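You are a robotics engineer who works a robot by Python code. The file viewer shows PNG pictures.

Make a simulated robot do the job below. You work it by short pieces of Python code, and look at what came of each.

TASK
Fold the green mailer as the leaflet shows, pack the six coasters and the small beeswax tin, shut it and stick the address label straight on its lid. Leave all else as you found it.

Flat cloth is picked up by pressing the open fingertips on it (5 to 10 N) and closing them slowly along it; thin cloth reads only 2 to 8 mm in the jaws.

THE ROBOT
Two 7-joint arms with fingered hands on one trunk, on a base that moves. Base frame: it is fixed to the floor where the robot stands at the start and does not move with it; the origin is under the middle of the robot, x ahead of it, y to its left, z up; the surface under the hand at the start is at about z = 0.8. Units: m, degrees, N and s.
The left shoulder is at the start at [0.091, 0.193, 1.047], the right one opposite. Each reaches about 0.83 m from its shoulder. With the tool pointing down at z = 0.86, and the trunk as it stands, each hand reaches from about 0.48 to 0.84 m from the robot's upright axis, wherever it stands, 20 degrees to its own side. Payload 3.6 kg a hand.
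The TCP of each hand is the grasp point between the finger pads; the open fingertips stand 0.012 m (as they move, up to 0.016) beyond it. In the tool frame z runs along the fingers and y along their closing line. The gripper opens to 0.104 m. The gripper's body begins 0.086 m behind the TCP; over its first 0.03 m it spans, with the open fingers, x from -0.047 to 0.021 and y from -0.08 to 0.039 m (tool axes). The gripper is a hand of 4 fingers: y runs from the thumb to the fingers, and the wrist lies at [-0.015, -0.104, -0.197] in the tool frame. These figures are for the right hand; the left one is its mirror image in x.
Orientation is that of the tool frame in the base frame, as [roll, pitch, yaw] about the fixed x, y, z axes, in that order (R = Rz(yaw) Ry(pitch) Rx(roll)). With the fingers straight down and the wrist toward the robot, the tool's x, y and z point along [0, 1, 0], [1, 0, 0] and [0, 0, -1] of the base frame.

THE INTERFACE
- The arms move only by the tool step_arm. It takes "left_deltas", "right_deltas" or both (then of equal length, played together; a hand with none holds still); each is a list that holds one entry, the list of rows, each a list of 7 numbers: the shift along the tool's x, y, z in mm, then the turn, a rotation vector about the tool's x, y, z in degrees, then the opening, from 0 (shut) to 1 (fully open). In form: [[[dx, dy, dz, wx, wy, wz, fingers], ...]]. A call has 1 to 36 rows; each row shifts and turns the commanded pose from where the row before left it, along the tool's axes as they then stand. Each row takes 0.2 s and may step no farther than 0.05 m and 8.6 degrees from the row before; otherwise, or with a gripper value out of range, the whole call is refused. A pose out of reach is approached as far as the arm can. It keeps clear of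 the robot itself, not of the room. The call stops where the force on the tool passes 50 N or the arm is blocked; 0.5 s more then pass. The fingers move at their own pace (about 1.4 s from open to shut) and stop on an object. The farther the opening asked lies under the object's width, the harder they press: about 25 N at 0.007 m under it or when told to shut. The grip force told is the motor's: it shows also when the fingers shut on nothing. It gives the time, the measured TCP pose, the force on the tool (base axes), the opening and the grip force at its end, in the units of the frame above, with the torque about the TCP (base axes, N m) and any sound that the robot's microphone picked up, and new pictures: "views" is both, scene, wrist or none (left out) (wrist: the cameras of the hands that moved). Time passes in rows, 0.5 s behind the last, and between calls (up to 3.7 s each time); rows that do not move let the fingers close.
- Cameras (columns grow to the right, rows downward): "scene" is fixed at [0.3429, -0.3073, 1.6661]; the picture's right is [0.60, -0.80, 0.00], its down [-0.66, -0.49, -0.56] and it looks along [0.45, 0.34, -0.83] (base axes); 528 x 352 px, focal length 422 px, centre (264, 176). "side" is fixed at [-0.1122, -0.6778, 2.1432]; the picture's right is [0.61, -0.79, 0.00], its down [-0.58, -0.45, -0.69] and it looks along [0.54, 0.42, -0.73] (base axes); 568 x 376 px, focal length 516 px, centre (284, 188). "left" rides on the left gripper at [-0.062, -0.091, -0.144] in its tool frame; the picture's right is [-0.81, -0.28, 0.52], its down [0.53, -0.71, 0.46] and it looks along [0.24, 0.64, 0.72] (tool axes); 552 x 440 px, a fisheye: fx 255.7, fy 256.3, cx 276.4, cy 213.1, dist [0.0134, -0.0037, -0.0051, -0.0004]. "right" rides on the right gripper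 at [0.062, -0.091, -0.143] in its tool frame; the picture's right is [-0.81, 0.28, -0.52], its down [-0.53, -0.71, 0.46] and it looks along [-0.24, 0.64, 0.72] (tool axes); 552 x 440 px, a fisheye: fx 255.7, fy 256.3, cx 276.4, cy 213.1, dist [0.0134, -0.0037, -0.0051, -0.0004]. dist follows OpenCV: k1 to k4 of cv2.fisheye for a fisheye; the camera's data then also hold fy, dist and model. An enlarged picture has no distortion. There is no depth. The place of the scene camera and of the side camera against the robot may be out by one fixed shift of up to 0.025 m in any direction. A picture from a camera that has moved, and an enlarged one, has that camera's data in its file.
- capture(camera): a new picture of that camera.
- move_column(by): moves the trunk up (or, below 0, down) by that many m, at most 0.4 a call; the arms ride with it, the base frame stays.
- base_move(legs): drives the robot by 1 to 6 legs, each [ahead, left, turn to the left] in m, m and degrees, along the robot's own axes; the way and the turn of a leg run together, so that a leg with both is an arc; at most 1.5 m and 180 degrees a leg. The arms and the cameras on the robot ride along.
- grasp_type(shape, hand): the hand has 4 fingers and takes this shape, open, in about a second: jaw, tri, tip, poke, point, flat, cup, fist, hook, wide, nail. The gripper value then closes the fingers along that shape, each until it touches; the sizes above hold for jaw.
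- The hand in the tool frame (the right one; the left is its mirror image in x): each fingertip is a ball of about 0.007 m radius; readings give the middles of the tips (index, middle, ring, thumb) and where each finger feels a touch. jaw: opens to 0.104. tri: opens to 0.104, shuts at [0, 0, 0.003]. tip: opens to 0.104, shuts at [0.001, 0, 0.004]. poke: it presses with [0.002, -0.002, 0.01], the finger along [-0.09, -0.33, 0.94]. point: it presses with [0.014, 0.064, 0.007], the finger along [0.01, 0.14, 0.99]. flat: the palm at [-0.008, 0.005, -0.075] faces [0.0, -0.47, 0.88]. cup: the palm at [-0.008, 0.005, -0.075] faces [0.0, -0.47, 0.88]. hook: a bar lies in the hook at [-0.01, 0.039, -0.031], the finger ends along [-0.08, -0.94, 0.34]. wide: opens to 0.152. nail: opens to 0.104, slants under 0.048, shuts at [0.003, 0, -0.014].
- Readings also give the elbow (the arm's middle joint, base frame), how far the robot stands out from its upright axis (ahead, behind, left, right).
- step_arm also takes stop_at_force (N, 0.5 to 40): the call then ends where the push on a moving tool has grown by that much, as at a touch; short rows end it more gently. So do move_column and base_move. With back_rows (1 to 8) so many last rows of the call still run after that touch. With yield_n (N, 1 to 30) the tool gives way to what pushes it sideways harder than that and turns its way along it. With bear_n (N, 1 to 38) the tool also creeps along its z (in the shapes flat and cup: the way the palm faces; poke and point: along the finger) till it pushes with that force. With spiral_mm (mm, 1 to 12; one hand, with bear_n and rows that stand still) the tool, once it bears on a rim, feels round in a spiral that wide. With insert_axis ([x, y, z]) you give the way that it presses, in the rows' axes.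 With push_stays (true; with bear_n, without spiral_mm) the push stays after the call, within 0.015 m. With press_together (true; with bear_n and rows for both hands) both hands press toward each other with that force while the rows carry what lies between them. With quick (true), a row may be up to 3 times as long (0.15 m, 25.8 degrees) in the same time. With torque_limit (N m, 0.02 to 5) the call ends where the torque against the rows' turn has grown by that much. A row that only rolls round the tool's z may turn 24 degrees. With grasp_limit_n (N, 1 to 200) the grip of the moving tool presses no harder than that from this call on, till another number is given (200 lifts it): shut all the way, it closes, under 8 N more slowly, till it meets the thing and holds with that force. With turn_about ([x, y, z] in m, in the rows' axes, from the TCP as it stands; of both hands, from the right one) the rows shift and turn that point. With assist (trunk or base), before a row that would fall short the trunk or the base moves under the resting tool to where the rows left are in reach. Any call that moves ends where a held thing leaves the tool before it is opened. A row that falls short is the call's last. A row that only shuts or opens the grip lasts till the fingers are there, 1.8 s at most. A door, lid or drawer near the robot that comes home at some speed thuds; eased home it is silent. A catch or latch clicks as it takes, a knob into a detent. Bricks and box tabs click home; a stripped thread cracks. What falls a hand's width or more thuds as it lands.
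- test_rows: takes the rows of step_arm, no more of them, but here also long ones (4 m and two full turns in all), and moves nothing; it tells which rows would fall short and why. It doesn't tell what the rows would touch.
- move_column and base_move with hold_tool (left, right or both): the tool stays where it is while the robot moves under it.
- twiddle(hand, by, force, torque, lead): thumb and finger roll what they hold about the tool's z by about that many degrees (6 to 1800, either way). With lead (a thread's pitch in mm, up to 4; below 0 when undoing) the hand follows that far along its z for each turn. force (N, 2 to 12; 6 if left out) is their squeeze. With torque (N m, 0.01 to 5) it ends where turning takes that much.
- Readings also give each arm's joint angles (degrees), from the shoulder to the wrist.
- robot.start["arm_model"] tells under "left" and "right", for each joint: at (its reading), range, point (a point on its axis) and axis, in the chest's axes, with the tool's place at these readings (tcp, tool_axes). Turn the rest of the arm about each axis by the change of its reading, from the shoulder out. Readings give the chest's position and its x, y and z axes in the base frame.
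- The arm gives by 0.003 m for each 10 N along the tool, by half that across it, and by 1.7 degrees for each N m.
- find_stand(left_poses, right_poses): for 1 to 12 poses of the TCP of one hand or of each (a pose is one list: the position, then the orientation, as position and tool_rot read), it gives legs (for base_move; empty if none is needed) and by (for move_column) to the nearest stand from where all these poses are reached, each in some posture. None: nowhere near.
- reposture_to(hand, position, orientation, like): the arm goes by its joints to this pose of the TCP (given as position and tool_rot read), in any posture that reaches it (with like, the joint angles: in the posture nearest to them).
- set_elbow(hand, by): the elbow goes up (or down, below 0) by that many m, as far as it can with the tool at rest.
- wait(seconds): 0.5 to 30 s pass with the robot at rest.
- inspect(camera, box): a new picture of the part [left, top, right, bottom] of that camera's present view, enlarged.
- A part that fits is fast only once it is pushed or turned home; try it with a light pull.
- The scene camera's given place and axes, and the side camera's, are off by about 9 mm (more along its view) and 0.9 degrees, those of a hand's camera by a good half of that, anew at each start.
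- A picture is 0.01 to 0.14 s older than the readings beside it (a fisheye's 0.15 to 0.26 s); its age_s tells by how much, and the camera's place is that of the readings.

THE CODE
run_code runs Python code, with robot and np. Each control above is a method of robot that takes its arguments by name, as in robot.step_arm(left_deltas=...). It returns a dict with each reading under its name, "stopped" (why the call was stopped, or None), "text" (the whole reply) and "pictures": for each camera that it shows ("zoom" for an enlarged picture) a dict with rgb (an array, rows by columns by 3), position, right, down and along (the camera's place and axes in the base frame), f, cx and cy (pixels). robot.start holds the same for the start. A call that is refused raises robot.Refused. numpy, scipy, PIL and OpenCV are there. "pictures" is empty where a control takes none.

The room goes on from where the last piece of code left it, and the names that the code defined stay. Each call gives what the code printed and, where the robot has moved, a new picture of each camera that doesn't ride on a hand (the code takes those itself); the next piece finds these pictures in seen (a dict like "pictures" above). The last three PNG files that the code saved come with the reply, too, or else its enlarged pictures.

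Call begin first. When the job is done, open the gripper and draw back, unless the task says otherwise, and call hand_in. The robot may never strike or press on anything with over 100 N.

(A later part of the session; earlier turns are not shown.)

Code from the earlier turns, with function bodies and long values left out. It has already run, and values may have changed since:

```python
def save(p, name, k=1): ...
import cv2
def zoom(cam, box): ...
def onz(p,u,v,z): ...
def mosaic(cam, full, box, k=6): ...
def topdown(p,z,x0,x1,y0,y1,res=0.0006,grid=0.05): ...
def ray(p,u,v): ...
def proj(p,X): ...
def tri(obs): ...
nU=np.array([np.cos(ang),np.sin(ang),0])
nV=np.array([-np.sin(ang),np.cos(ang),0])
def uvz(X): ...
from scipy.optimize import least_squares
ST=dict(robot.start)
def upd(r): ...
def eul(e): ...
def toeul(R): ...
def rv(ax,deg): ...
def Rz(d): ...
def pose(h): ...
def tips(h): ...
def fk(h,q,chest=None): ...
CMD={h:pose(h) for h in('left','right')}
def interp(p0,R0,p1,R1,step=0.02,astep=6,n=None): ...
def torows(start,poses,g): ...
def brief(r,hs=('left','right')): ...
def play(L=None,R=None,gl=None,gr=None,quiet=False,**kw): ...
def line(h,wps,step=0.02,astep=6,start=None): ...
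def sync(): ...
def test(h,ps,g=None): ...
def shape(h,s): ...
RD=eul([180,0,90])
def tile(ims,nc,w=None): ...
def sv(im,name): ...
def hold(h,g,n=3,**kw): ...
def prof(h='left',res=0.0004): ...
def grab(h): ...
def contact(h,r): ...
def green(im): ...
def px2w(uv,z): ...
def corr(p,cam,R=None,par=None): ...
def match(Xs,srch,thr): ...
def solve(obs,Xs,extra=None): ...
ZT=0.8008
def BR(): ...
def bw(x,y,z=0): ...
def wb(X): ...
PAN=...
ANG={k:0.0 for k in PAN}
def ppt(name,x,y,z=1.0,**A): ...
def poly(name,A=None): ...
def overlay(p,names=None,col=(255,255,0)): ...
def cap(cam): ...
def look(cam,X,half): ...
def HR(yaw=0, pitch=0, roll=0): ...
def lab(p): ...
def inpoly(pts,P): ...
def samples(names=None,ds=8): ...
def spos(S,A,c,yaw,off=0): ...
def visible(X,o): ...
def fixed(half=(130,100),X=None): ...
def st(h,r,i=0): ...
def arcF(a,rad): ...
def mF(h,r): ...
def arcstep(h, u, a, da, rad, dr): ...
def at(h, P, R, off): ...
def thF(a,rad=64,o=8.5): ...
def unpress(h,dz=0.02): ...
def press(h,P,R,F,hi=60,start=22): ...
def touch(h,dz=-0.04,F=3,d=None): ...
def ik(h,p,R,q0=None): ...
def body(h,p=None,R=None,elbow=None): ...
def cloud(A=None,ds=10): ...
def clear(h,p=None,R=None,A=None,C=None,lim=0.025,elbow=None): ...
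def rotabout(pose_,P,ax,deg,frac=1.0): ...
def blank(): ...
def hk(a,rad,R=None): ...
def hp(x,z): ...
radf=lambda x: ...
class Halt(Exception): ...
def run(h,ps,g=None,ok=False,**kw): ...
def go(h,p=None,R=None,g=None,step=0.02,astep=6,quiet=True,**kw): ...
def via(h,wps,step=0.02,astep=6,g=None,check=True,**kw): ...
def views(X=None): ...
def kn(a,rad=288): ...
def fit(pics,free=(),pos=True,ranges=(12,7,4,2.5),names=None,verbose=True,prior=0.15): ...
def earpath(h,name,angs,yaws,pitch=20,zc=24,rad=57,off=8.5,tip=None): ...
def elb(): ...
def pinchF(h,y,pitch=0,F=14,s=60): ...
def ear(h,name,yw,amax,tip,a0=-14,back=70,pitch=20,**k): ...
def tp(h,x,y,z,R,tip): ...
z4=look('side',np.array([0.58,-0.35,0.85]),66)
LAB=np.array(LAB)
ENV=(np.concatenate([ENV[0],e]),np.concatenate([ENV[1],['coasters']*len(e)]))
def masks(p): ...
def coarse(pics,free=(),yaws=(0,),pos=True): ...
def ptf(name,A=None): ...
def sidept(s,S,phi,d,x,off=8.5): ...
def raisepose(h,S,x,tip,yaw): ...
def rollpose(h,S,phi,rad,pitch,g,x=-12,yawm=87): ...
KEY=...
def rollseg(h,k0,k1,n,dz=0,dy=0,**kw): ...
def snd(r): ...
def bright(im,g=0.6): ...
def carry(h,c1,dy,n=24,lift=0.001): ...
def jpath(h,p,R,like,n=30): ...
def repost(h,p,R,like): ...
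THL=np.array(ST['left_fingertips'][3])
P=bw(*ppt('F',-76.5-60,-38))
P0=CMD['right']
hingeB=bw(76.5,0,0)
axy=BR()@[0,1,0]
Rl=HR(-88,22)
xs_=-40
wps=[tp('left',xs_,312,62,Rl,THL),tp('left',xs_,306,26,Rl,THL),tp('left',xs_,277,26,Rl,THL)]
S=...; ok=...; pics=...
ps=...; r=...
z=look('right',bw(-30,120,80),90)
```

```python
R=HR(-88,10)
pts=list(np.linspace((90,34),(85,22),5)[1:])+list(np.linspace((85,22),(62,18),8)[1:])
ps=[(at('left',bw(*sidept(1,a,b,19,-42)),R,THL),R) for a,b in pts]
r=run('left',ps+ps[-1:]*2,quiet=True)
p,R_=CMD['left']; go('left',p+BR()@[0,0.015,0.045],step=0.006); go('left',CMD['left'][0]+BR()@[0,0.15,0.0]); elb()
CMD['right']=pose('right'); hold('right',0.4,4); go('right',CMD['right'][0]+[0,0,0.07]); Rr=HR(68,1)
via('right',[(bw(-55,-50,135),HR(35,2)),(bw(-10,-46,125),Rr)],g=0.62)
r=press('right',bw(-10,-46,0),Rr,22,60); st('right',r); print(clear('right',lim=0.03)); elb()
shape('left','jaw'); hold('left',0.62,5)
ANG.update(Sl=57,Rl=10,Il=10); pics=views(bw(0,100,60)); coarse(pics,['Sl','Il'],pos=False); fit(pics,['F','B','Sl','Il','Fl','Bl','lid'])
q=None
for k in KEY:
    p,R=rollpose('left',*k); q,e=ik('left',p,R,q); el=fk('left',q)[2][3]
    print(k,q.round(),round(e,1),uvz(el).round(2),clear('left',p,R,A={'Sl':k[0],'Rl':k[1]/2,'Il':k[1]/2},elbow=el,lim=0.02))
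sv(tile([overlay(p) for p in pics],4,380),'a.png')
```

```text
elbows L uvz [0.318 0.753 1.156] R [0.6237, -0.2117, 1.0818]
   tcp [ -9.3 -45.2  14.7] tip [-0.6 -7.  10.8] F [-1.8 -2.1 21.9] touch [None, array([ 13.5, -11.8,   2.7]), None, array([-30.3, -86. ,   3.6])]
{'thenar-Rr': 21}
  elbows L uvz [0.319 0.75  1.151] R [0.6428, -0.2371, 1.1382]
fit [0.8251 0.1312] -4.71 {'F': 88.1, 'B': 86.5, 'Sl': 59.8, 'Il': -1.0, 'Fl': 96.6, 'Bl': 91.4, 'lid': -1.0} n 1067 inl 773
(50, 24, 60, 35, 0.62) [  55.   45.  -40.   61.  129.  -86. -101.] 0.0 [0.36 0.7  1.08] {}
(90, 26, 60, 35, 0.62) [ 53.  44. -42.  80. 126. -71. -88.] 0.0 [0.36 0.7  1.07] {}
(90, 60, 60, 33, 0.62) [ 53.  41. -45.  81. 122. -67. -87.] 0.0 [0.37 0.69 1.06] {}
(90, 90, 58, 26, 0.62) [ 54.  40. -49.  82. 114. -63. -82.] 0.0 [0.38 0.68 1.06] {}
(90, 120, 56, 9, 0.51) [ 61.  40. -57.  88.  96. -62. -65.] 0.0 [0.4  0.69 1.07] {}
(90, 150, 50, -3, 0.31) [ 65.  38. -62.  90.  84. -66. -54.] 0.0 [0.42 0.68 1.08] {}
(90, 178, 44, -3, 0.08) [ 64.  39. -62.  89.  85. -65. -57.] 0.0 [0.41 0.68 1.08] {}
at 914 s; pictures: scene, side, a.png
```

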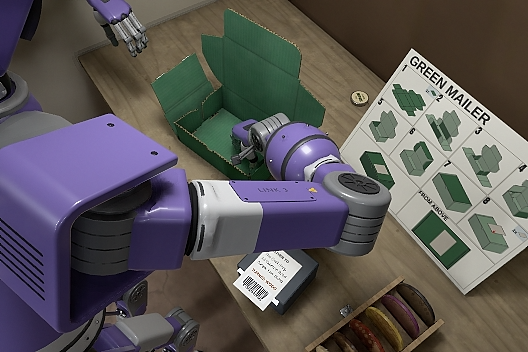

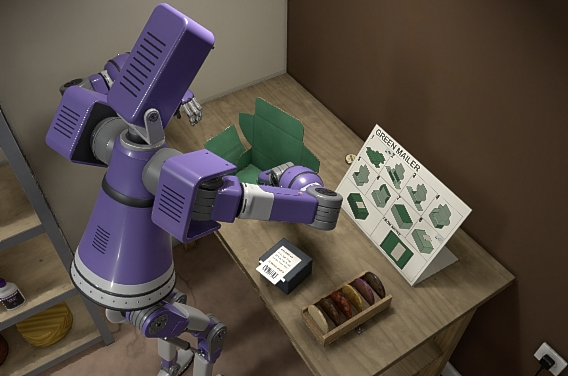

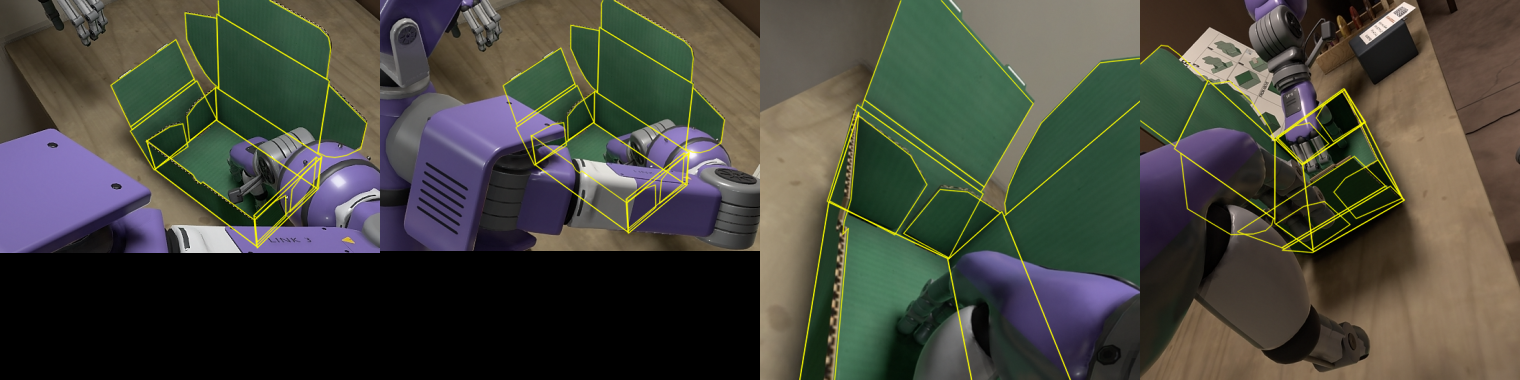

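```python
K0=(52,9,60,35,0.62)
p,R=rollpose('left',*K0)
via('left',[(p+BR()@[0,0.03,0.02],R),(p,R)],0.01); elb()
ims=[]
rollseg('left',K0,KEY[1],14,grasp_limit_n=25); rollseg('left',KEY[1],KEY[2],10)
r=rollseg('left',KEY[2],KEY[3],10); ims.append(look('right',bw(-10,90,60),100))
if np.linalg.norm(mF('left',r))<4.5:
    r=rollseg('left',KEY[3],KEY[4],10); ims.append(look('right',bw(-10,90,50),90))
    if np.linalg.norm(mF('left',r))<6:
        r=rollseg('left',KEY[4],KEY[5],10); ims.append(look('right',bw(-10,90,50),90))
sv(tile([bright(i) for i in ims],3,400),'a.png')
```

```text
elbows L uvz [0.369 0.702 1.083] R [0.6446, -0.236, 1.136]
[90.   26.   60.   35.    0.62] w 0.0649 gf 0.1 Fm [-0.3  0.8  0.2] []
    mid [  1. 103. 147.] thumb [-14. 167. 103.] touch [array([-20.,  96., 142.]), None, None, None]
[90.   60.   60.   33.    0.62] w 0.0657 gf 0.1 Fm [0.  2.  1.3] []
    mid [  1.  71. 124.] thumb [-14. 136.  82.] touch [array([-20.,  62., 119.]), array([ -3.,  66., 117.]), None, None]
[90.   90.   58.   26.    0.62] w 0.0641 gf 0.0 Fm [0.6 0.5 2. ] []
    mid [-1. 57. 96.] thumb [-15. 129.  62.] touch [None, array([-1., 53., 89.]), None, array([-15., 121.,  62.])]
[ 90.   120.    56.     9.     0.51] w 0.0487 gf 1.1 Fm [-0.2  1.6  1.2] []
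    mid [-1. 66. 64.] thumb [-14. 130.  56.] touch [None, array([ 5., 65., 57.]), None, array([-15., 123.,  55.])]
[ 90.   150.    50.    -3.     0.31] w 0.0317 gf 1.0 Fm [-0.9  3.2  4. ] []
    mid [-0. 84. 47.] thumb [-13. 128.  49.] touch [array([-17.,  89.,  44.]), array([ 1., 88., 43.]), array([17., 91., 47.]), array([-12., 122.,  51.])]
at 932 s; pictures: scene, side, a.png
```

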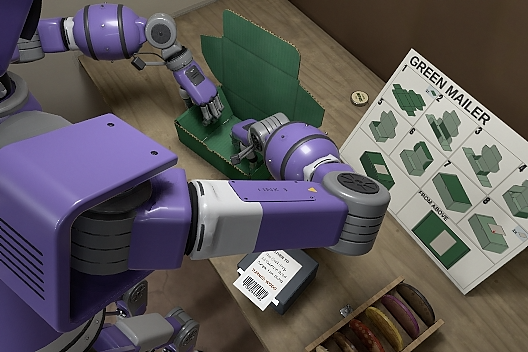

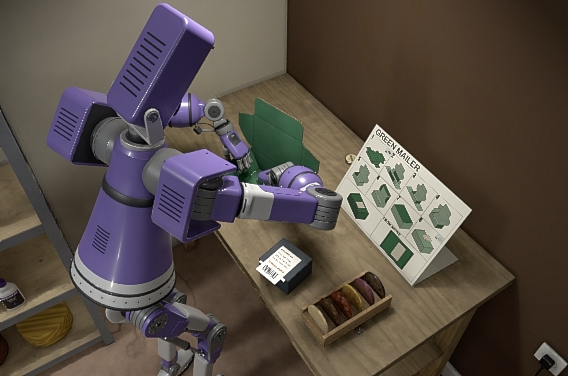

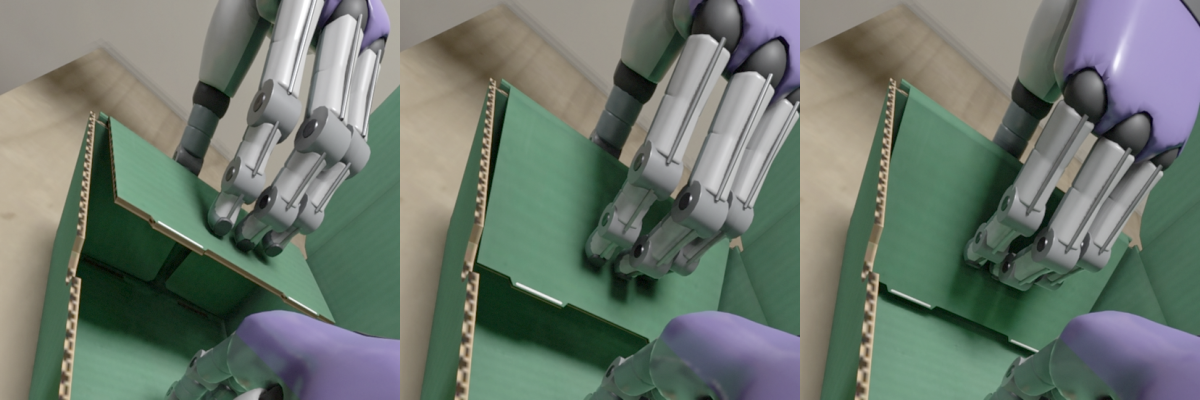

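```python
def thpose(pitch,g,y=128.8,z=49):
    R=HR(-87,pitch); return at('left',bw(-13,y,z),R,[0,-(0.052*g+0.0075),0.002]),R
def seg(k0,k1,n):
    K=np.linspace(k0,k1,n+1)[1:]; ps=[thpose(*k) for k in K]
    r=run('left',ps+ps[-1:]*3,[float(k[1]) for k in K],quiet=True); print(k1,r['left_gripper_width'],r['left_finger_force'],mF('left',r).round(1),snd(r)); st('left',r); return r
seg((-3,0.31),(2,0.2),5); r=seg((2,0.2),(9,0.1),6)
ims=[look('right',bw(-10,100,30),70)]
r=hold('left',0.0,4); print(r['left_gripper_width'],snd(r))
P0=CMD['left']; piv=bw(-13,121.5,48); axx=BR()@[-1,0,0]; a=0
def thick(r,h):
    c=contact(h,r); f=[wb(x)[1] for x in c[:3] if x is not None]
    return abs(wb(c[3])[1]-np.mean(f)) if c and c[3] is not None and f else 99
print('thick',thick(r,'left'))
for a1 in(4,8,12):
    if thick(r,'left')<10.5: break
    ps=[rotabout(P0,piv,axx,x) for x in np.linspace(a,a1,5)[1:]]; a=a1
    r=run('left',ps+ps[-1:]*3,quiet=True); print(a,r['left_gripper_width'],thick(r,'left'),snd(r),mF('left',r).round(1))
ims+=[look('right',bw(-10,100,30),70),look('right',bw(-40,110,3),25)]
sv(tile([bright(i) for i in ims],3,400),'a.png')
```

```text
(2, 0.2) 0.0215 2.2 [-1.5  0.8  0.1] []
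   tcp [-12.2 111.1  52.5] tip [-17.6  94.4  49.6] F [-2.4 -0.5  1.3] touch [array([-17.6,  99.2,  46.5]), array([ 1.1, 99.4, 47.7]), array([ 15.2, 100.8,  50.5]), array([-12.8, 122.2,  49.3])]
(9, 0.1) 0.0156 18.8 [ 1.  -4.  -0.2] []
   tcp [-11.6 115.3  52.8] tip [-16.8  99.7  51.9] F [ 0.9 -4.7 -0.1] touch [array([-16.6, 104.5,  49.6]), array([ -0.3, 104. ,  49.8]), array([ 17.1, 105.6,  53.5]), array([-12.3, 123.5,  48.2])]
0.0138 []
thick 18.699041199300098
4 0.013 16.30632191149894 [] [ 0.7 -1.7  0.1]
8 0.0122 12.117604343443773 [] [ 0.3 -0.5  0.1]
12 0.0102 9.340734632599052 [] [ 0.8  2.  -0.1]
at 943 s; pictures: scene, side, a.png
```

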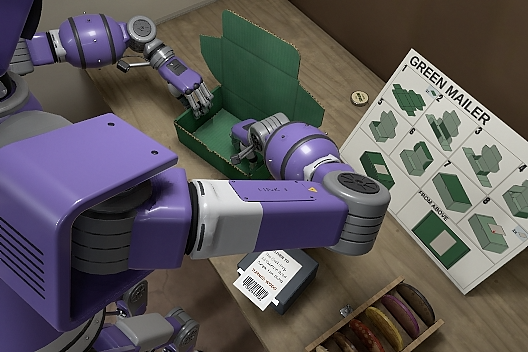

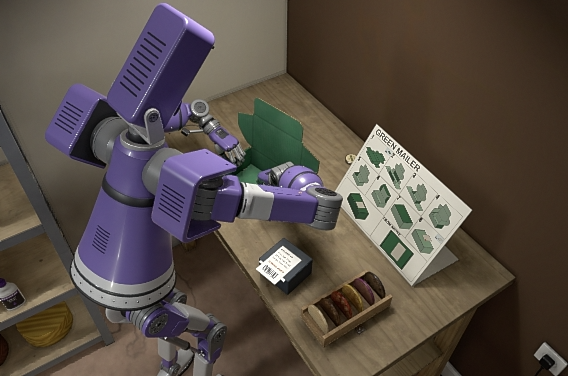

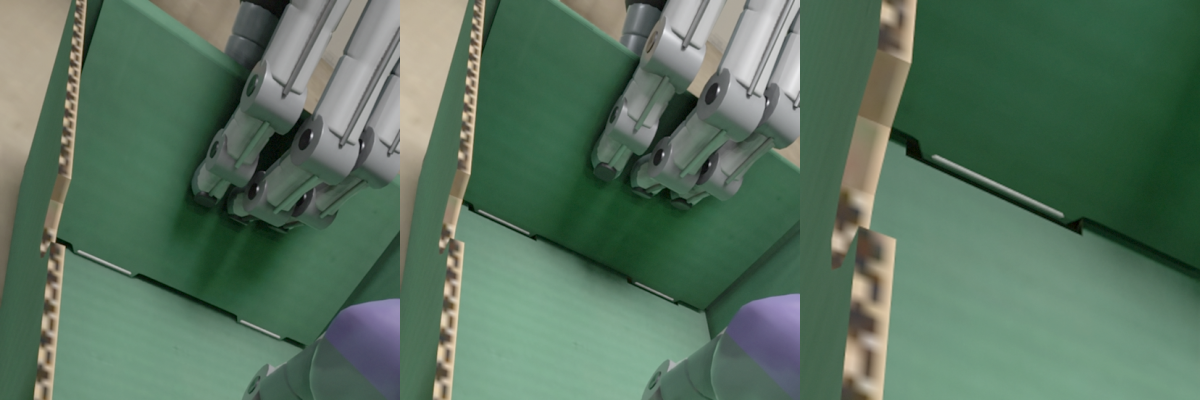

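```python
for a1 in(4,-4,-11):
    ps=[rotabout(P0,piv,axx,x) for x in np.linspace(a,a1,5)[1:]]; ps=[(p+BR()@[0,0.001,-0.002],R) for p,R in ps]; a=a1
    r=run('left',ps+ps[-1:]*3,quiet=True); print(a,r['left_gripper_width'],thick(r,'left'),snd(r),mF('left',r).round(1))
r=run('left',[CMD['left']]*6,[0.1,0.14,0.18,0.22,0.22,0.22],quiet=True); print(r['left_gripper_width'],snd(r)); st('left',r)
ims=[look('right',bw(-40,110,3),25)]
if 'left_touch' not in r:
    go('left',CMD['left'][0]+[0,0,0.06],step=0.01); hold('left',0.0,2,grasp_limit_n=12)
    go('left',bw(-8,117,110),HR(-87,5))
    r=touch('left',-0.03,3); st('left',r); print(snd(r))
    r=run('left',[CMD['left']]*8,bear_n=12,quiet=True); st('left',r); print(snd(r))
    unpress('left',0.02)
ims+=[look('right',bw(-40,110,3),25),look('right',bw(-10,100,30),70)]
sv(tile([bright(i) for i in ims],3,400),'a.png')
```

```text
4 0.0093 10.131166249517733 [] [ 1.1 -0.8 -0.2]
-4 0.0073 10.776961215086004 [] [ 0.3 -2.4  0.4]
-11 0.0061 9.096846924594729 [] [ 1.5 -2.6  0.2]
0.023 ['heard: click, click']
   tcp [-11.  118.   50.2] tip [-16.5  99.5  45.5] F [-0.4 -0.  -0.7] touch []
   tcp [ -6.6 117.7  95.1] tip [-14.2 114.4  90.5] F [-0.5 -0.4  0. ] touch []
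["stopped in row 11 (left hand): the force on the tool changed by as much as was asked; the commanded pose now lies on the row's line, as far along as the tool got"]
   tcp [ -6.7 115.9  92.1] tip [-14.2 112.5  87.5] F [-0.1  0.4 11.9] touch [None, array([  0. , 117. ,  85.3]), None, None]
[]
at 961 s; pictures: scene, side, a.png
```

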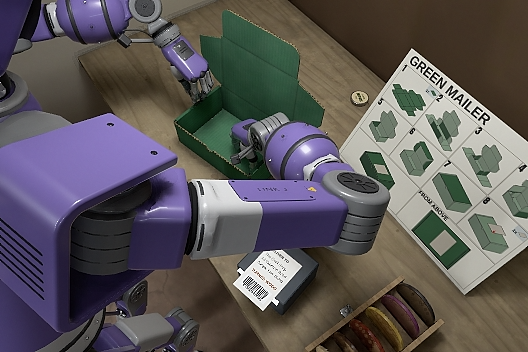

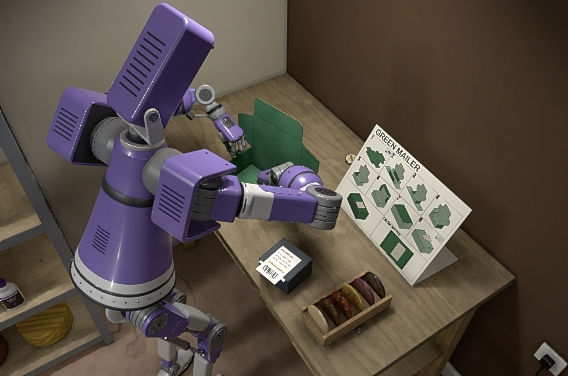

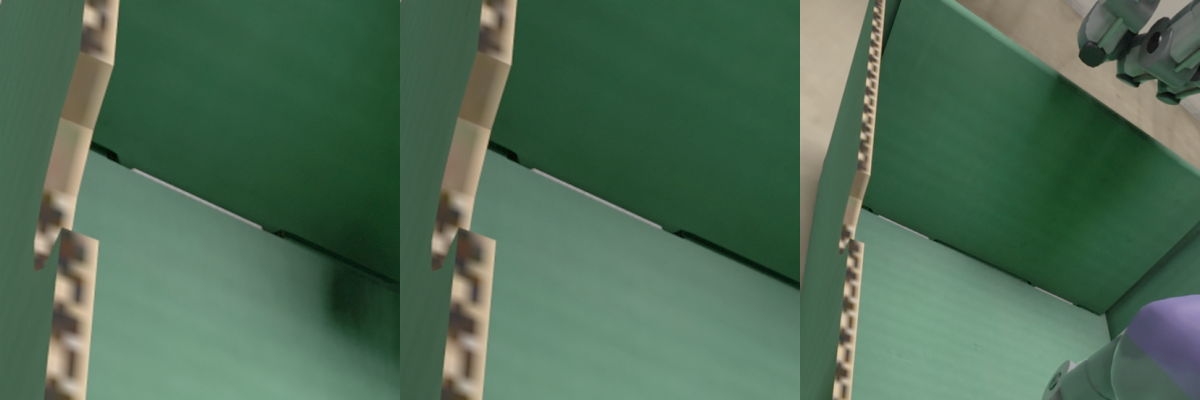

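```python
ANG.update(Sl=90,Rl=90,Il=90,Fl=90,Bl=90)
PAN['Sl']=PAN['Sl']
via('left',[(bw(-20,130,150),None),(bw(-60,200,200),HR(-50,5))],g=1.0)
unpress('right'); via('right',[(bw(-10,-46,135),None),(bw(-60,-120,190),HR(40,3))]); elb()
pics=views(bw(0,0,60)); fit(pics,['F','B','lid']); 
def TR(yaw=0,pitch=0,roll=0): return Rz(-18.8+yaw)@rv([0,1,0],-pitch)@rv([1,0,0],roll)@RD
def uw(u,v,z): return nU*u+nV*v+np.array([0,0,z])
print(uvz(bw(0,0,0)),uvz(pose('left')[0]),uvz(pose('right')[0]))
# first sideways to the right, then back, turning square to the table
r=upd(robot.base_move(legs=[[-0.07,-0.13,0],[-0.12,-0.07,-19]])); sync(); print(r['stopped'],ST['robot x, y, heading']); elb(); print(uvz(pose('left')[0]),uvz(pose('right')[0]))
via('right',[(uw(0.66,-0.24,1.0),TR(25,0))],g=1.0); elb()
RC=[]
for u,v,z,yw in[(0.66,-0.24,0.99,25),(0.72,-0.22,0.97,50)]:
    via('right',[(uw(u,v,z),TR(yw,0))]); upd(robot.wait(seconds=0.5)); RC.append(look('right',uw(0.68,-0.14,0.86),120))
sv(tile(RC,2),'a.png')
```

```text
elbows L uvz [0.277 0.763 1.184] R [0.5594, -0.327, 1.2125]
fit [0.8251 0.1323] -4.36 {'F': 88.0, 'B': 87.6, 'lid': -1.5} n 1257 inl 860
[0.7385 0.3911 0.8008] [0.634  0.5685 1.0003] [0.7093 0.2603 0.9895]
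None [0.1728, -0.0393, -19.0]
  elbows L uvz [0.315 0.507 1.184] R [0.1894, -0.5411, 1.2111]
[0.5875 0.206  1.0004] [ 0.5549 -0.1096  0.9885]
  elbows L uvz [0.315 0.507 1.184] R [0.1668, -0.5452, 1.2267]
at 977 s; pictures: scene, side, a.png
```

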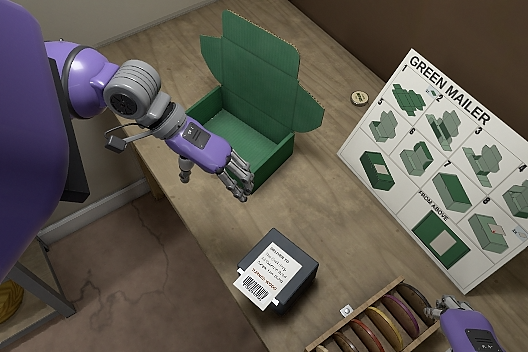

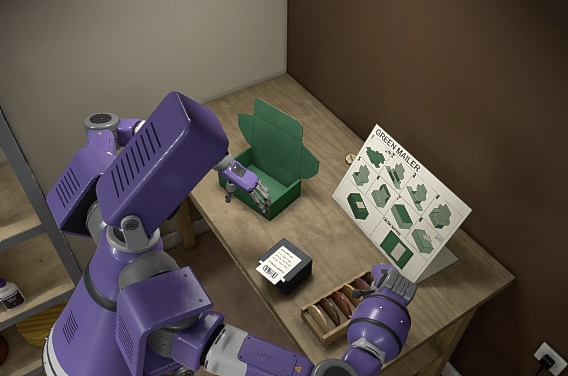

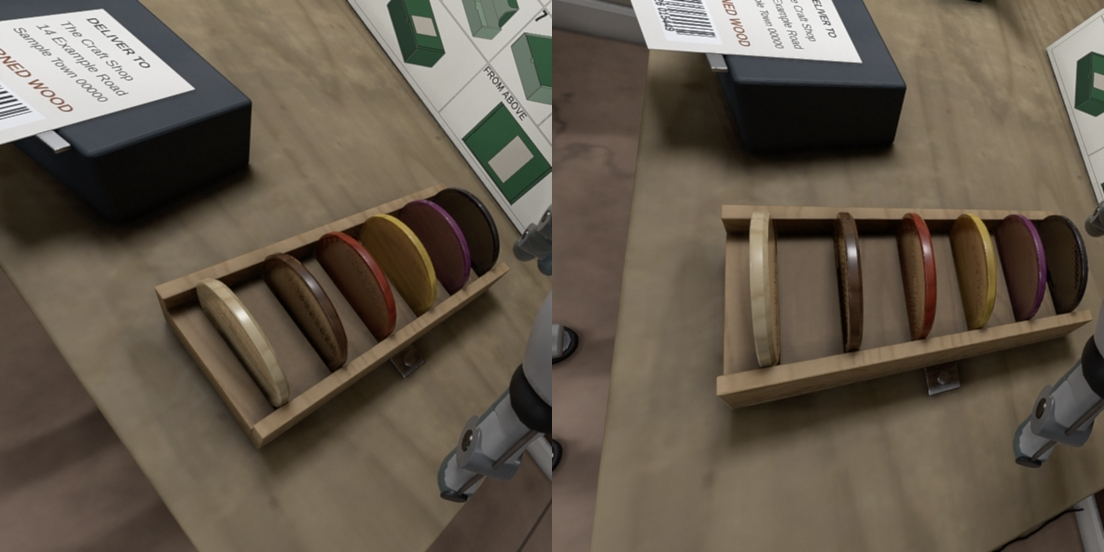

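```python
PTS=[]
def add(p,i,L,ox=0,oy=0): PTS.extend((p,i,a-ox,b-oy) for a,b in L)
for i,L in enumerate([[(761,220),(760,290),(765,355)],[(847,218),(854,280),(854,342)],[(917,217),(929,275),(925,332)],[(972,217),(991,270),(982,322)],[(1020,217),(1042,270),(1031,314)],[(1062,219),(1084,265),(1075,306)]]): add(RC[1],i,L,552)
for i,L in enumerate([[(209,284),(244,321),(270,365),(282,398)],[(276,257),(310,285),(338,335),(342,360)],[(337,236),(369,262),(391,310),(390,333)],[(386,217),(414,242),(432,285),(428,309)],[(421,203),(449,222),(467,262),(462,286)],[(456,191),(481,209),(496,250),(491,269)]]): add(RC[0],i,L)
add(z4,0,[(745,552),(779,579),(805,625),(812,660)],568,376); add(z4,5,[(987,409),(1029,432),(1054,480),(1057,510)],568,376); add(z4,2,[(850,492),(885,517),(909,565),(912,595)],568,376)
def cgeom(x,i):
    n=Rz(x[3])@nU; c=uw(x[0],x[2],x[4])+n*x[1]*i; n=n*np.cos(np.radians(x[6]))+np.array([0,0,-np.sin(np.radians(x[6]))]); return c,n
def f(x):
    out=[]
    for p,i,u,v in PTS:
        c,n=cgeom(x,i); e1=np.cross([0,0,1],n); e1/=np.linalg.norm(e1); e2=np.cross(n,e1); t=np.radians(np.linspace(-30,210,481))
        uv=proj(p,c+x[5]*(np.cos(t)[:,None]*e1+np.sin(t)[:,None]*e2)); out.append(np.linalg.norm(uv-[u,v],axis=1).min())
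    return np.array(out)
s=least_squares(f,[0.585,0.04,-0.11,0,0.85,0.046,0],x_scale=[.001,.001,.001,1,.001,.001,1],diff_step=None,loss='soft_l1',method='trf',jac=lambda x:np.array([(f(x+d)-f(x-d))/(2*d.sum()) for d in np.diag([2e-4,1e-4,2e-4,.1,2e-4,2e-4,.1])]).T)
CX=s.x; print(CX,np.abs(s.fun).mean())
ims=[]
for p in RC+[z4]:
    im=p['rgb'].copy()
    for i in range(6):
        c,n=cgeom(CX,i); e1=np.cross([0,0,1],n); e1/=np.linalg.norm(e1); e2=np.cross(n,e1); t=np.radians(np.linspace(0,360,73))
        for o in(-0.004,0.004): cv2.polylines(im,[np.round(proj(p,c+n*o+CX[5]*(np.cos(t)[:,None]*e1+np.sin(t)[:,None]*e2))*16).astype(np.int32)],True,(0,255,255),1,cv2.LINE_AA,4)
    ims.append(im)
sv(tile([ims[0][160:460,130:530],ims[1][160:460,150:550],ims[2][:300,120:520]],3),'a.png')
```

```text
[ 0.5979  0.0398 -0.1456 -0.4997  0.8479  0.045   2.2226] 1.0176249683615817
at 977 s; pictures: a.png
```

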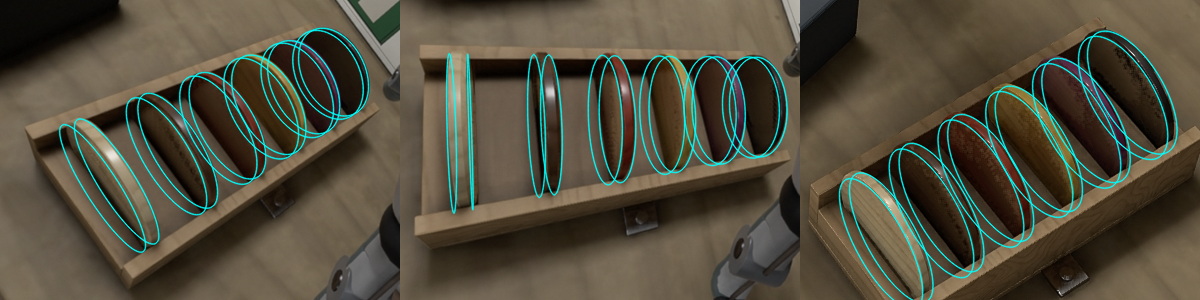

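```python
m=ENV[1]!='coasters'; ENV=(ENV[0][m],ENV[1][m])
e=[uw(u,v,0.893) for u in np.arange(0.59,0.81,0.015) for v in np.arange(-0.17,-0.11,0.015)]; ENV=(np.concatenate([ENV[0],e]),np.concatenate([ENV[1],['coasters']*len(e)]))
print(ST['right_joint angles'],ST['chest position'])
def chain(h,wps,q=None,n=8,C=None):
    C=cloud() if C is None else C; last=None
    for p,R in wps:
        for a,b in (interp(*last,p,R,n=n) if last is not None else [(p,R)]): q,e=ik(h,a,b,q)
        last=(p,R); el=fk(h,q)[2][3]; print('  ',q.round(),round(e,1),uvz(el).round(2),clear(h,p,R,C=C,elbow=el,lim=0.025))
    return q
q0=[60,30,-70,100,20,-60,70]
for name,wps in {'A':[(uw(0.598,-0.14,0.873),TR(0,0)),(uw(0.598,-0.14,0.98),TR(0,0)),(uw(0.60,0.1,1.0),TR(-30,-15,20)),(uw(0.59,0.28,0.95),TR(-70,-55)),(uw(0.59,0.30,0.83),TR(-75,-70))],
  'A2':[(uw(0.598,-0.14,0.98),TR(0,0)),(uw(0.60,0.1,1.0),TR(0,-25)),(uw(0.60,0.22,0.95),TR(-30,-55)),(uw(0.61,0.22,0.83),TR(-40,-70))],
  'H':[(uw(0.598,-0.14,0.98),TR(0,0)),(uw(0.60,0.1,1.0),TR(45,20)),(uw(0.60,0.18,0.95),TR(80,45))]}.items():
    print(name); chain('right',wps,q0)
print([uvz(bw(x,y,0)).round(3) for x,y in[(-80,-122),(-80,122)]],uvz(LAB[0]),uvz(np.array([0.561,-0.086,0.877]))); blank()
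```

```text
[93.9, 58.6, -83.8, 87.7, 99.0, -48.9, -28.4] [0.1987, -0.0448, 1.2608]
A
   [ 57.  54. -69. 125.  19. -74.  72.] 0.0 [ 0.36 -0.41  1.1 ] {}
   [ 68.  56. -62. 135.  35. -87.  69.] 0.0 [ 0.38 -0.42  1.14] {}
   [  70.    9.  -62.  115.   28. -113.  112.] 0.0 [ 0.47 -0.2   1.07] {}
   [  65.  -21.  -47.   66.   38. -100.  129.] 0.0 [ 0.44 -0.04  1.07] {}
   [ 55. -20. -43.  49.  41. -72. 115.] 0.0 [ 0.41 -0.05  1.04] {'palm-table': 13}
A2
   [ 69.  56. -62. 135.  35. -87.  69.] 0.0 [ 0.38 -0.42  1.14] {}
   [  83.    6.  -66.   95.   52. -109.   74.] 0.0 [ 0.51 -0.18  1.13] {}
   [  81.  -17.  -56.   47.   60. -100.   84.] 0.0 [ 0.49 -0.06  1.13] {}
   [ 79. -22. -71.  11.  87. -76.  67.] 14.1 [ 0.47 -0.03  1.12] {'palm-block': -3, 'palm-table': 13}
H
   [ 69.  56. -62. 135.  35. -87.  69.] 0.0 [ 0.38 -0.42  1.14] {}
   [ 73.  31. -74. 126.  23. -61.  48.] 0.0 [ 0.45 -0.31  1.09] {}
   [ 81.  26. -98.  94.  27.  11.  34.] 0.0 [ 0.48 -0.29  1.11] {}
[array([0.691, 0.253, 0.801]), array([0.631, 0.489, 0.801])] [0.6435 0.1004 0.8796] [0.5588 0.0994 0.877 ]
at 977 s; pictures: a.png
```

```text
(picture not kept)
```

```python
r=upd(robot.base_move(legs=[[0.0,0.035,0]],hold_tool='both')); sync(); print(ST['robot x, y, heading'])
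shape('left','tri')
via('left',[(uw(0.62,0.40,1.04),TR(-30,5)),(uw(0.66,0.52,1.03),TR(-35,5))]); elb()
def pickc(i):
    c,n=cgeom(CX,i); P=c+np.array([0,0,0.0255])+n*0.001+nV*0.006; R=TR(0,0)
    via('right',[(P+[0,0,0.06],R)],g=0.24); go('right',P+[0,0,0.03],step=0.01)
    r=touch('right',-0.03,4) if 0 else run('right',line('right',[(P,R)],0.005),stop_at_force=5,quiet=True)
    if r['stopped']: raise Halt('touched early')
    r=hold('right',0.0,2,grasp_limit_n=16); print(' w',r['right_gripper_width'],r['right_finger_force'],np.array(r['right_wrist_force']),r.get('right_touch'))
    if not 0.003<r['right_gripper_width']<0.012: raise Halt('grip')
    r=run('right',line('right',[(P+[0,0,0.02],R)],0.004),quiet=True); F=np.array(r['right_wrist_force'])
    if np.linalg.norm(F)>6: raise Halt('stuck %s'%F)
    r=go('right',P+[0,0,0.115],step=0.012); print(' w',r['right_gripper_width'],r['right_wrist_force'],snd(r)); return r
r=pickc(0); elb()
sv(tile([look('right',pose('right')[0]+[0,0,-0.02],100),look('side',pose('right')[0],60)],2,450),'a.png')
```

```text
[0.1855, -0.0053, -19.0]
  elbows L uvz [0.282 0.555 1.221] R [0.2433, -0.4986, 1.2047]
  right p [0.5211, -0.3239, 0.8863] e [179.8, 0.1, 71.2] F [-3.0, 1.4, 0.6] w 0.0231 gf 0.0 q [75.9, 62.7, -88.5, 127.0, 23.0, -66.2, 79.5]
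  >> ['right_touch: [-, [-0.0108, 0.0426, -0.0096], -, -]', "right joints allow a turn about the tool's z of: [100.0, -50.0]", "stopped in row 6 (right hand): the force on the tool changed by as much as was asked; the commanded pose now lies on the row's line, as far along as the tool got"]
Traceback (most recent call last):
  File "code88", line 14, in <module>
    r=pickc(0); elb()
  File "code88", line 8, in pickc
    if r['stopped']: raise Halt('touched early')
                     ^^^^^^^^^^^^^^^^^^^^^^^^^^^
Halt: touched early
at 989 s; pictures: scene, side
```

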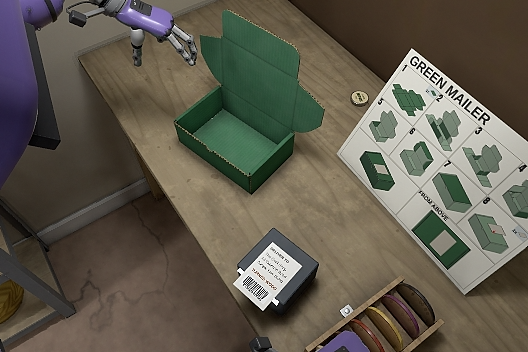

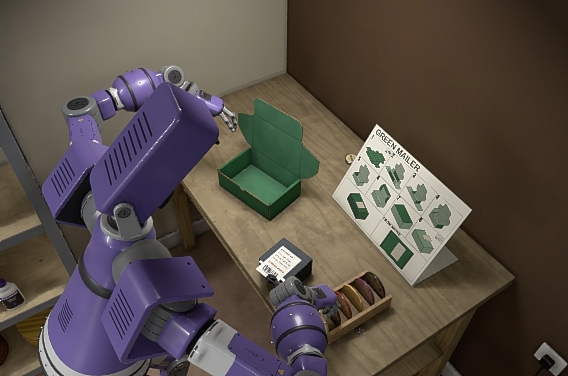

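```python
go('right',CMD['right'][0]+[0,0,0.03],step=0.005)
def pickc(i,du=-0.002,zz=0.029):
    c,n=cgeom(CX,i); P=c+np.array([0,0,zz])+nU*du+nV*0.006; R=TR(0,14)
    via('right',[(P+[0,0,0.06],R)],g=0.18); go('right',P+[0,0,0.03],step=0.01)
    r=run('right',line('right',[(P,R)],0.005),stop_at_force=3,quiet=True)
    if r['stopped']: raise Halt('touched early')
    r=hold('right',0.0,2,grasp_limit_n=16); print(' w',r['right_gripper_width'],r['right_finger_force'],np.array(r['right_wrist_force']),[None if c is None else uvz(c).round(3) for c in contact('right',r)])
    if not 0.003<r['right_gripper_width']<0.013: raise Halt('grip')
    r=run('right',line('right',[(P+[0,0,0.015]+nU*0.001,TR(0,6))],0.003,2),quiet=True); F=np.array(r['right_wrist_force'])
    if np.linalg.norm(F)>6: raise Halt('stuck %s'%F)
    r=go('right',P+[0,0,0.11],step=0.012); print(' w',r['right_gripper_width'],r['right_wrist_force'],snd(r),r.get('right_touch')); return r
r=pickc(0); elb()
sv(tile([look('right',pose('right')[0]+[0,0,-0.02],100),look('side',pose('right')[0],60)],2,450),'a.png')
```

```text
w 0.0023 16.3 [-1.1  0.3  0.5] [array([ 0.604, -0.136,  0.874]), array([ 0.603, -0.152,  0.875]), array([ 0.603, -0.169,  0.877]), array([ 0.595, -0.141,  0.872])]
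Traceback (most recent call last):
  File "code89", line 12, in <module>
    r=pickc(0); elb()
  File "code89", line 8, in pickc
    if not 0.003<r['right_gripper_width']<0.013: raise Halt('grip')
                                                 ^^^^^^^^^^^^^^^^^^
Halt: grip
at 999 s; pictures: scene, side
```

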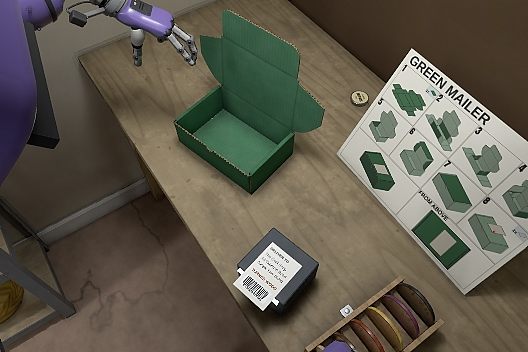

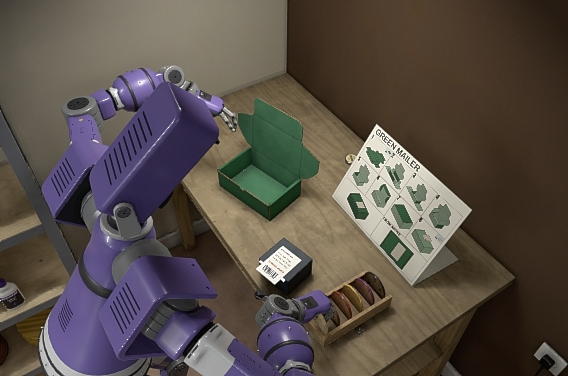

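```python
def pickc(i,du=-0.002,zz=0.029):
    c,n=cgeom(CX,i); P=c+np.array([0,0,zz])+nU*du+nV*0.006; R=TR(0,14)
    via('right',[(P+[0,0,0.06],R)],g=0.18); go('right',P+[0,0,0.03],step=0.01)
    r=run('right',line('right',[(P,R)],0.005),stop_at_force=3,quiet=True)
    if r['stopped']: raise Halt('touched early')
    r=hold('right',0.0,2,grasp_limit_n=16); cs=contact('right',r); print(' w',r['right_gripper_width'],r['right_finger_force'],np.array(r['right_wrist_force']),[None if c is None else uvz(c).round(3) for c in cs])
    if not cs or cs[3] is None or sum(c is not None for c in cs)<3: raise Halt('grip')
    return liftc(P)
def liftc(P):
    r=run('right',line('right',[(P+[0,0,0.015]+nU*0.001,TR(0,8))],0.003,2),quiet=True); F=np.array(r['right_wrist_force'])
    if np.linalg.norm(F)>6: raise Halt('stuck %s'%F)
    r=go('right',P+[0,0,0.11],step=0.012); print(' w',r['right_gripper_width'],r['right_wrist_force'],snd(r),r.get('right_touch')); return r
r=liftc(CMD['right'][0]); elb()
zc=look('right',pose('right')[0]+[0,0,-0.02],100)
sv(tile([zc,look('side',pose('right')[0],60)],2,450),'a.png')
```

```text
w 0.0017 [0.9, 0.5, -0.5] [] [[0.0054, 0.0047, 0.0029], [-0.0102, 0.0042, 0.0035], [-0.0273, 0.0016, -0.0003], [-0.0004, -0.0034, 0.0041]]
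  elbows L uvz [0.283 0.555 1.221] R [0.1931, -0.5047, 1.195]
at 1005 s; pictures: scene, side, a.png
```

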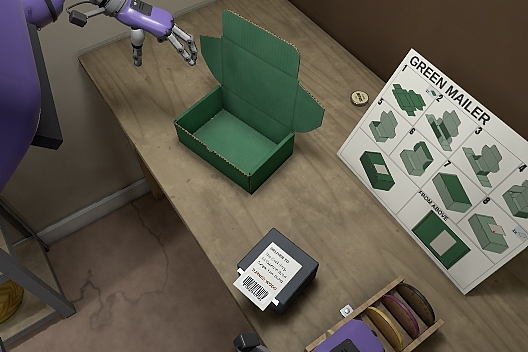

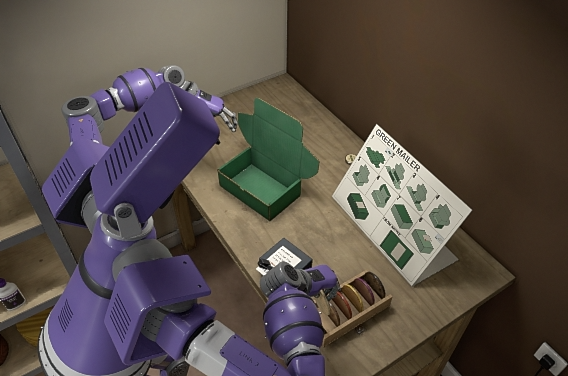

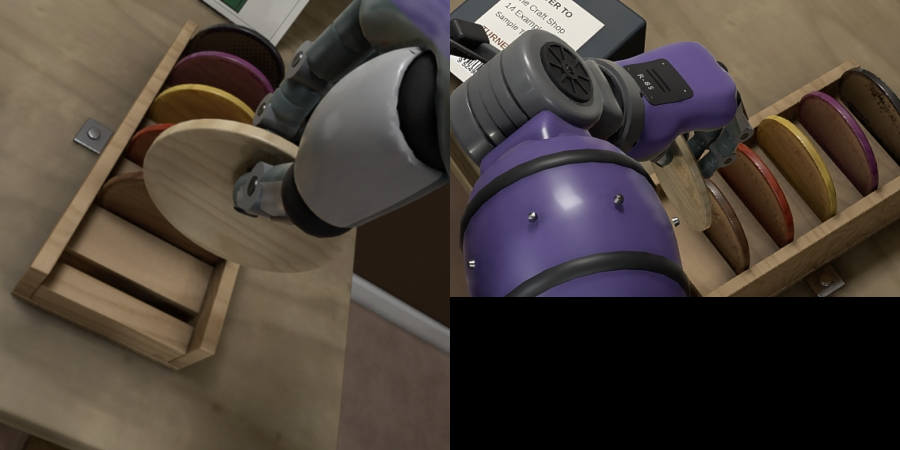

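```python
SPOT=(0.592,0.285); YW=-72
def tolay():
    wps=[(uw(0.61,-0.03,1.0),TR(0,0)),(uw(0.60,0.12,1.0),TR(-30,-18,15)),(uw(SPOT[0],SPOT[1]-0.02,0.94),TR(YW+5,-52)),(uw(*SPOT,0.87),TR(YW,-61))]
    via('right',wps,0.025,7); go('right',uw(*SPOT,0.84),step=0.008); print(clear('right',lim=0.025),ST['right_joint angles'])
    r=touch('right',-0.03,2.5); print(uvz(pose('right')[0]),uvz(tips('right')[1]),r.get('right_touch'),r['right_wrist_force']); return r
r=tolay()
sv(tile([look('scene',pose('right')[0],45),look('left',pose('right')[0],70)],2,450),'a.png')
```

```text
{} [76.6, -3.9, -85.5, 62.3, 75.6, -63.5, 133.6]
[0.5926 0.2834 0.8282] [0.5836 0.2797 0.8182] [[0.0066, 0.0046, 0.0031], [-0.0105, 0.0041, 0.0032], [-0.0271, 0.0037, -0.0011], [-0.0012, -0.0017, 0.0032]] [0.1, 0.8, 0.7]
at 1016 s; pictures: scene, side, a.png
```

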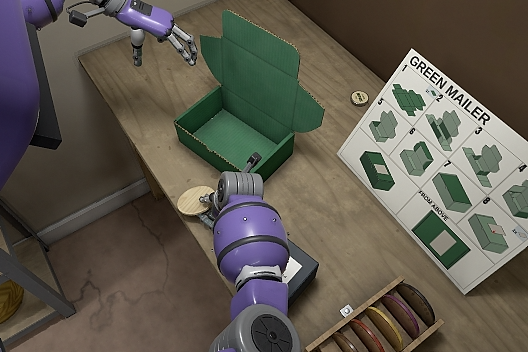

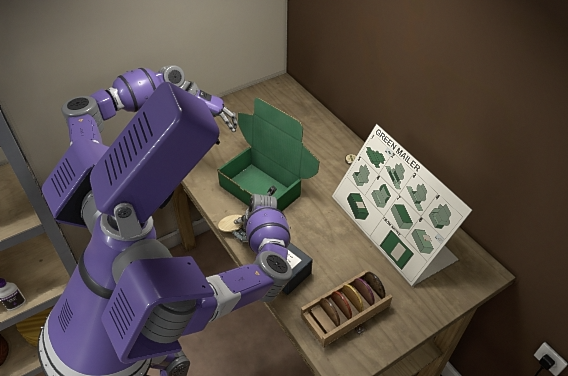

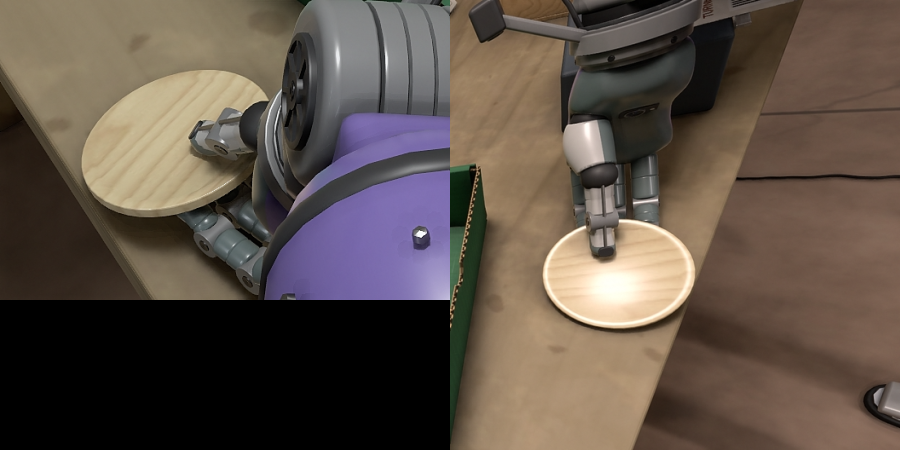

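```python
def letdown():
    M0=tips('right')[1]; back=-(Rz(-18.8+YW)@np.array([-1,0,0.]))
    ps=[];gs=[]
    for t in np.linspace(0,1,13)[1:]:
        g=0.1+0.35*t; R=TR(YW,-61+33*t); tip=np.array([-0.011,0.052*g+0.0075,0.004])
        P=M0+back*0.010*t*t; P[2]=M0[2]+(ZT+0.012-M0[2])*min(1,1.3*t)
        ps.append((at('right',P,R,tip),R)); gs.append(float(g))
    r=run('right',ps[:4],gs[:4],ok=True,quiet=True)
    r=run('right',ps[4:],gs[4:],quiet=True); print(r['right_wrist_force'],snd(r),r.get('right_touch'))
    p,R=CMD['right']; r=run('right',line('right',[(p+back*0.016,R)],0.003)+line('right',[(p+back*0.025+[0,0,0.06],R)],0.015,start=(p+back*0.016,R)),quiet=True); print(snd(r))
letdown()
def backtorack(): via('right',[(uw(0.60,0.18,0.97),TR(-50,-25,10)),(uw(0.61,0.03,1.0),TR(-10,0)),(uw(0.63,-0.13,0.97),TR(0,10))],0.03,7.5,g=0.18)
ims=[look('left',uw(0.595,0.31,0.805),60)]
backtorack(); zs=look('scene',uw(0.595,0.31,0.805),45); ims.append(zs)
sv(tile(ims,2,450),'a.png')
```

```text
[0.9, -0.3, 0.1] [] None
[]
at 1028 s; pictures: scene, side, a.png
```

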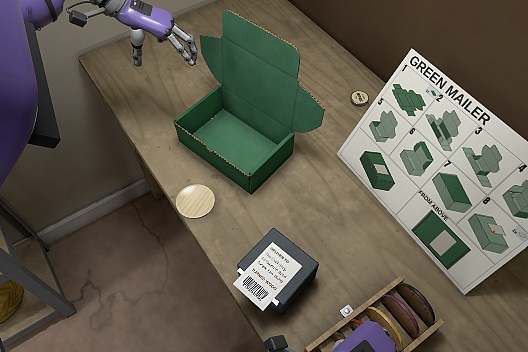

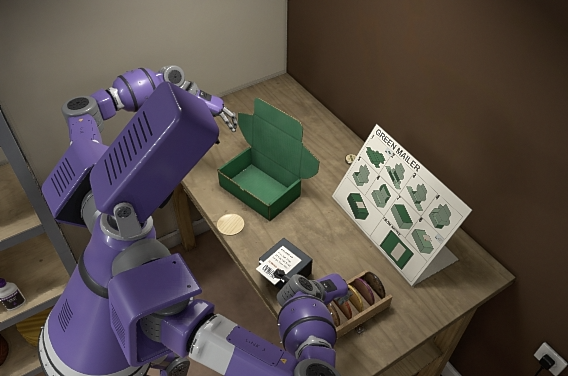

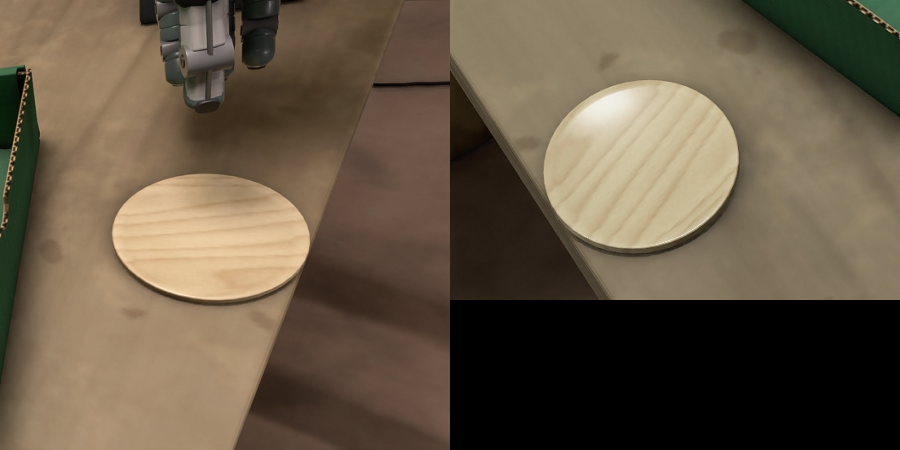

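```python
def findcircle(pics,c0,z,rad,span=0.04,res=0.0005):
    n=int((span+rad+0.006)/res); g=np.arange(-n,n+1)*res; Y,X=np.meshgrid(c0[1]-g,c0[0]-g); tot=0; ims=[]; each=[]
    for p in pics:
        uv=proj(p,np.stack([X,Y,np.full_like(X,z)],-1)).astype(np.float32); im=cv2.remap(p['rgb'],uv[...,0],uv[...,1],cv2.INTER_CUBIC,borderMode=cv2.BORDER_REPLICATE); ims.append(im)
        f=cv2.GaussianBlur(np.log(im.astype(np.float32)+15),(0,0),1.5); gx=cv2.Sobel(f,cv2.CV_32F,1,0)/8; gy=cv2.Sobel(f,cv2.CV_32F,0,1)/8
        m=int(span/res); acc=np.zeros((2*m+1,2*m+1),np.float32)
        for t in np.linspace(0,2*np.pi,120,endpoint=False):
            dx,dy=int(round(rad/res*np.cos(t))),int(round(rad/res*np.sin(t))); sl=(slice(n+dy-m,n+dy+m+1),slice(n+dx-m,n+dx+m+1))
            acc+=np.minimum(np.linalg.norm(gx[sl]*np.cos(t)+gy[sl]*np.sin(t),axis=-1),0.06)
        i,j=np.unravel_index(acc.argmax(),acc.shape); each.append(np.array([c0[0]-(i-m)*res,c0[1]-(j-m)*res])); tot=tot+acc
    i,j=np.unravel_index(tot.argmax(),tot.shape); c=np.array([c0[0]-(i-m)*res,c0[1]-(j-m)*res,z])
    for im in ims: cv2.circle(im,(n+j-m,n+i-m),int(rad/res),(0,255,255),1)
    print(' circle',c,uvz(c),'each',[((e-c[:2])*1000).round(1) for e in each]); return c,ims
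c0=uw(0.59,0.31,0)
cc,ims=findcircle([zs,look('side',c0+[0,0,0.805],48),look('left',c0+[0,0,0.805],60)],c0,ZT+0.007,0.0445)
sv(tile(ims,3,300),'a.png')
print(ST['left_fingertips'],ST['left_joint angles'])
fit(views(bw(0,0,60)),['F','B','lid'])
Rg=HR(-72,0)
chain('left',[(cc+[0,0,0.12],Rg),(cc+[0,0,0.004],Rg),(cc+[0,0,0.13],Rg),(bw(12,22,130),Rg),(bw(12,22,13),Rg)],ST['left_joint angles'])
```

```text
circle [0.6489 0.1093 0.8078] [0.5791 0.3126 0.8078] each [array([ 0. , -0.5]), array([ 0. , -0.5]), array([1., 1.])]
[[-0.0091, 0.0591, 0.003], [0.0083, 0.0591, 0.0034], [0.0248, -0.0067, -0.0541], [-0.0001, -0.0599, 0.003]] [61.2, 81.7, -41.4, 80.3, 113.6, -58.8, -47.5]
fit [0.8256 0.1325] -3.98 {'F': 85.4, 'B': 87.2, 'lid': -0.7} n 1496 inl 1007
   [ 52.  77. -50. 115.  91. -46. -31.] 0.0 [0.29 0.55 1.19] {}
   [ 44.  67. -56. 101.  87. -36. -41.] 0.0 [0.3  0.53 1.13] {}
   [ 52.  78. -50. 116.  92. -47. -30.] 0.0 [0.29 0.55 1.19] {}
   [ 75.  50. -48.  55.  98. -71. -66.] 0.0 [0.41 0.47 1.15] {'palm-lid': 24}
   [ 72.  37. -48.  28. 100. -65. -87.] 0.0 [0.45 0.42 1.11] {'palm-lid': 17}
at 1032 s; pictures: a.png
```

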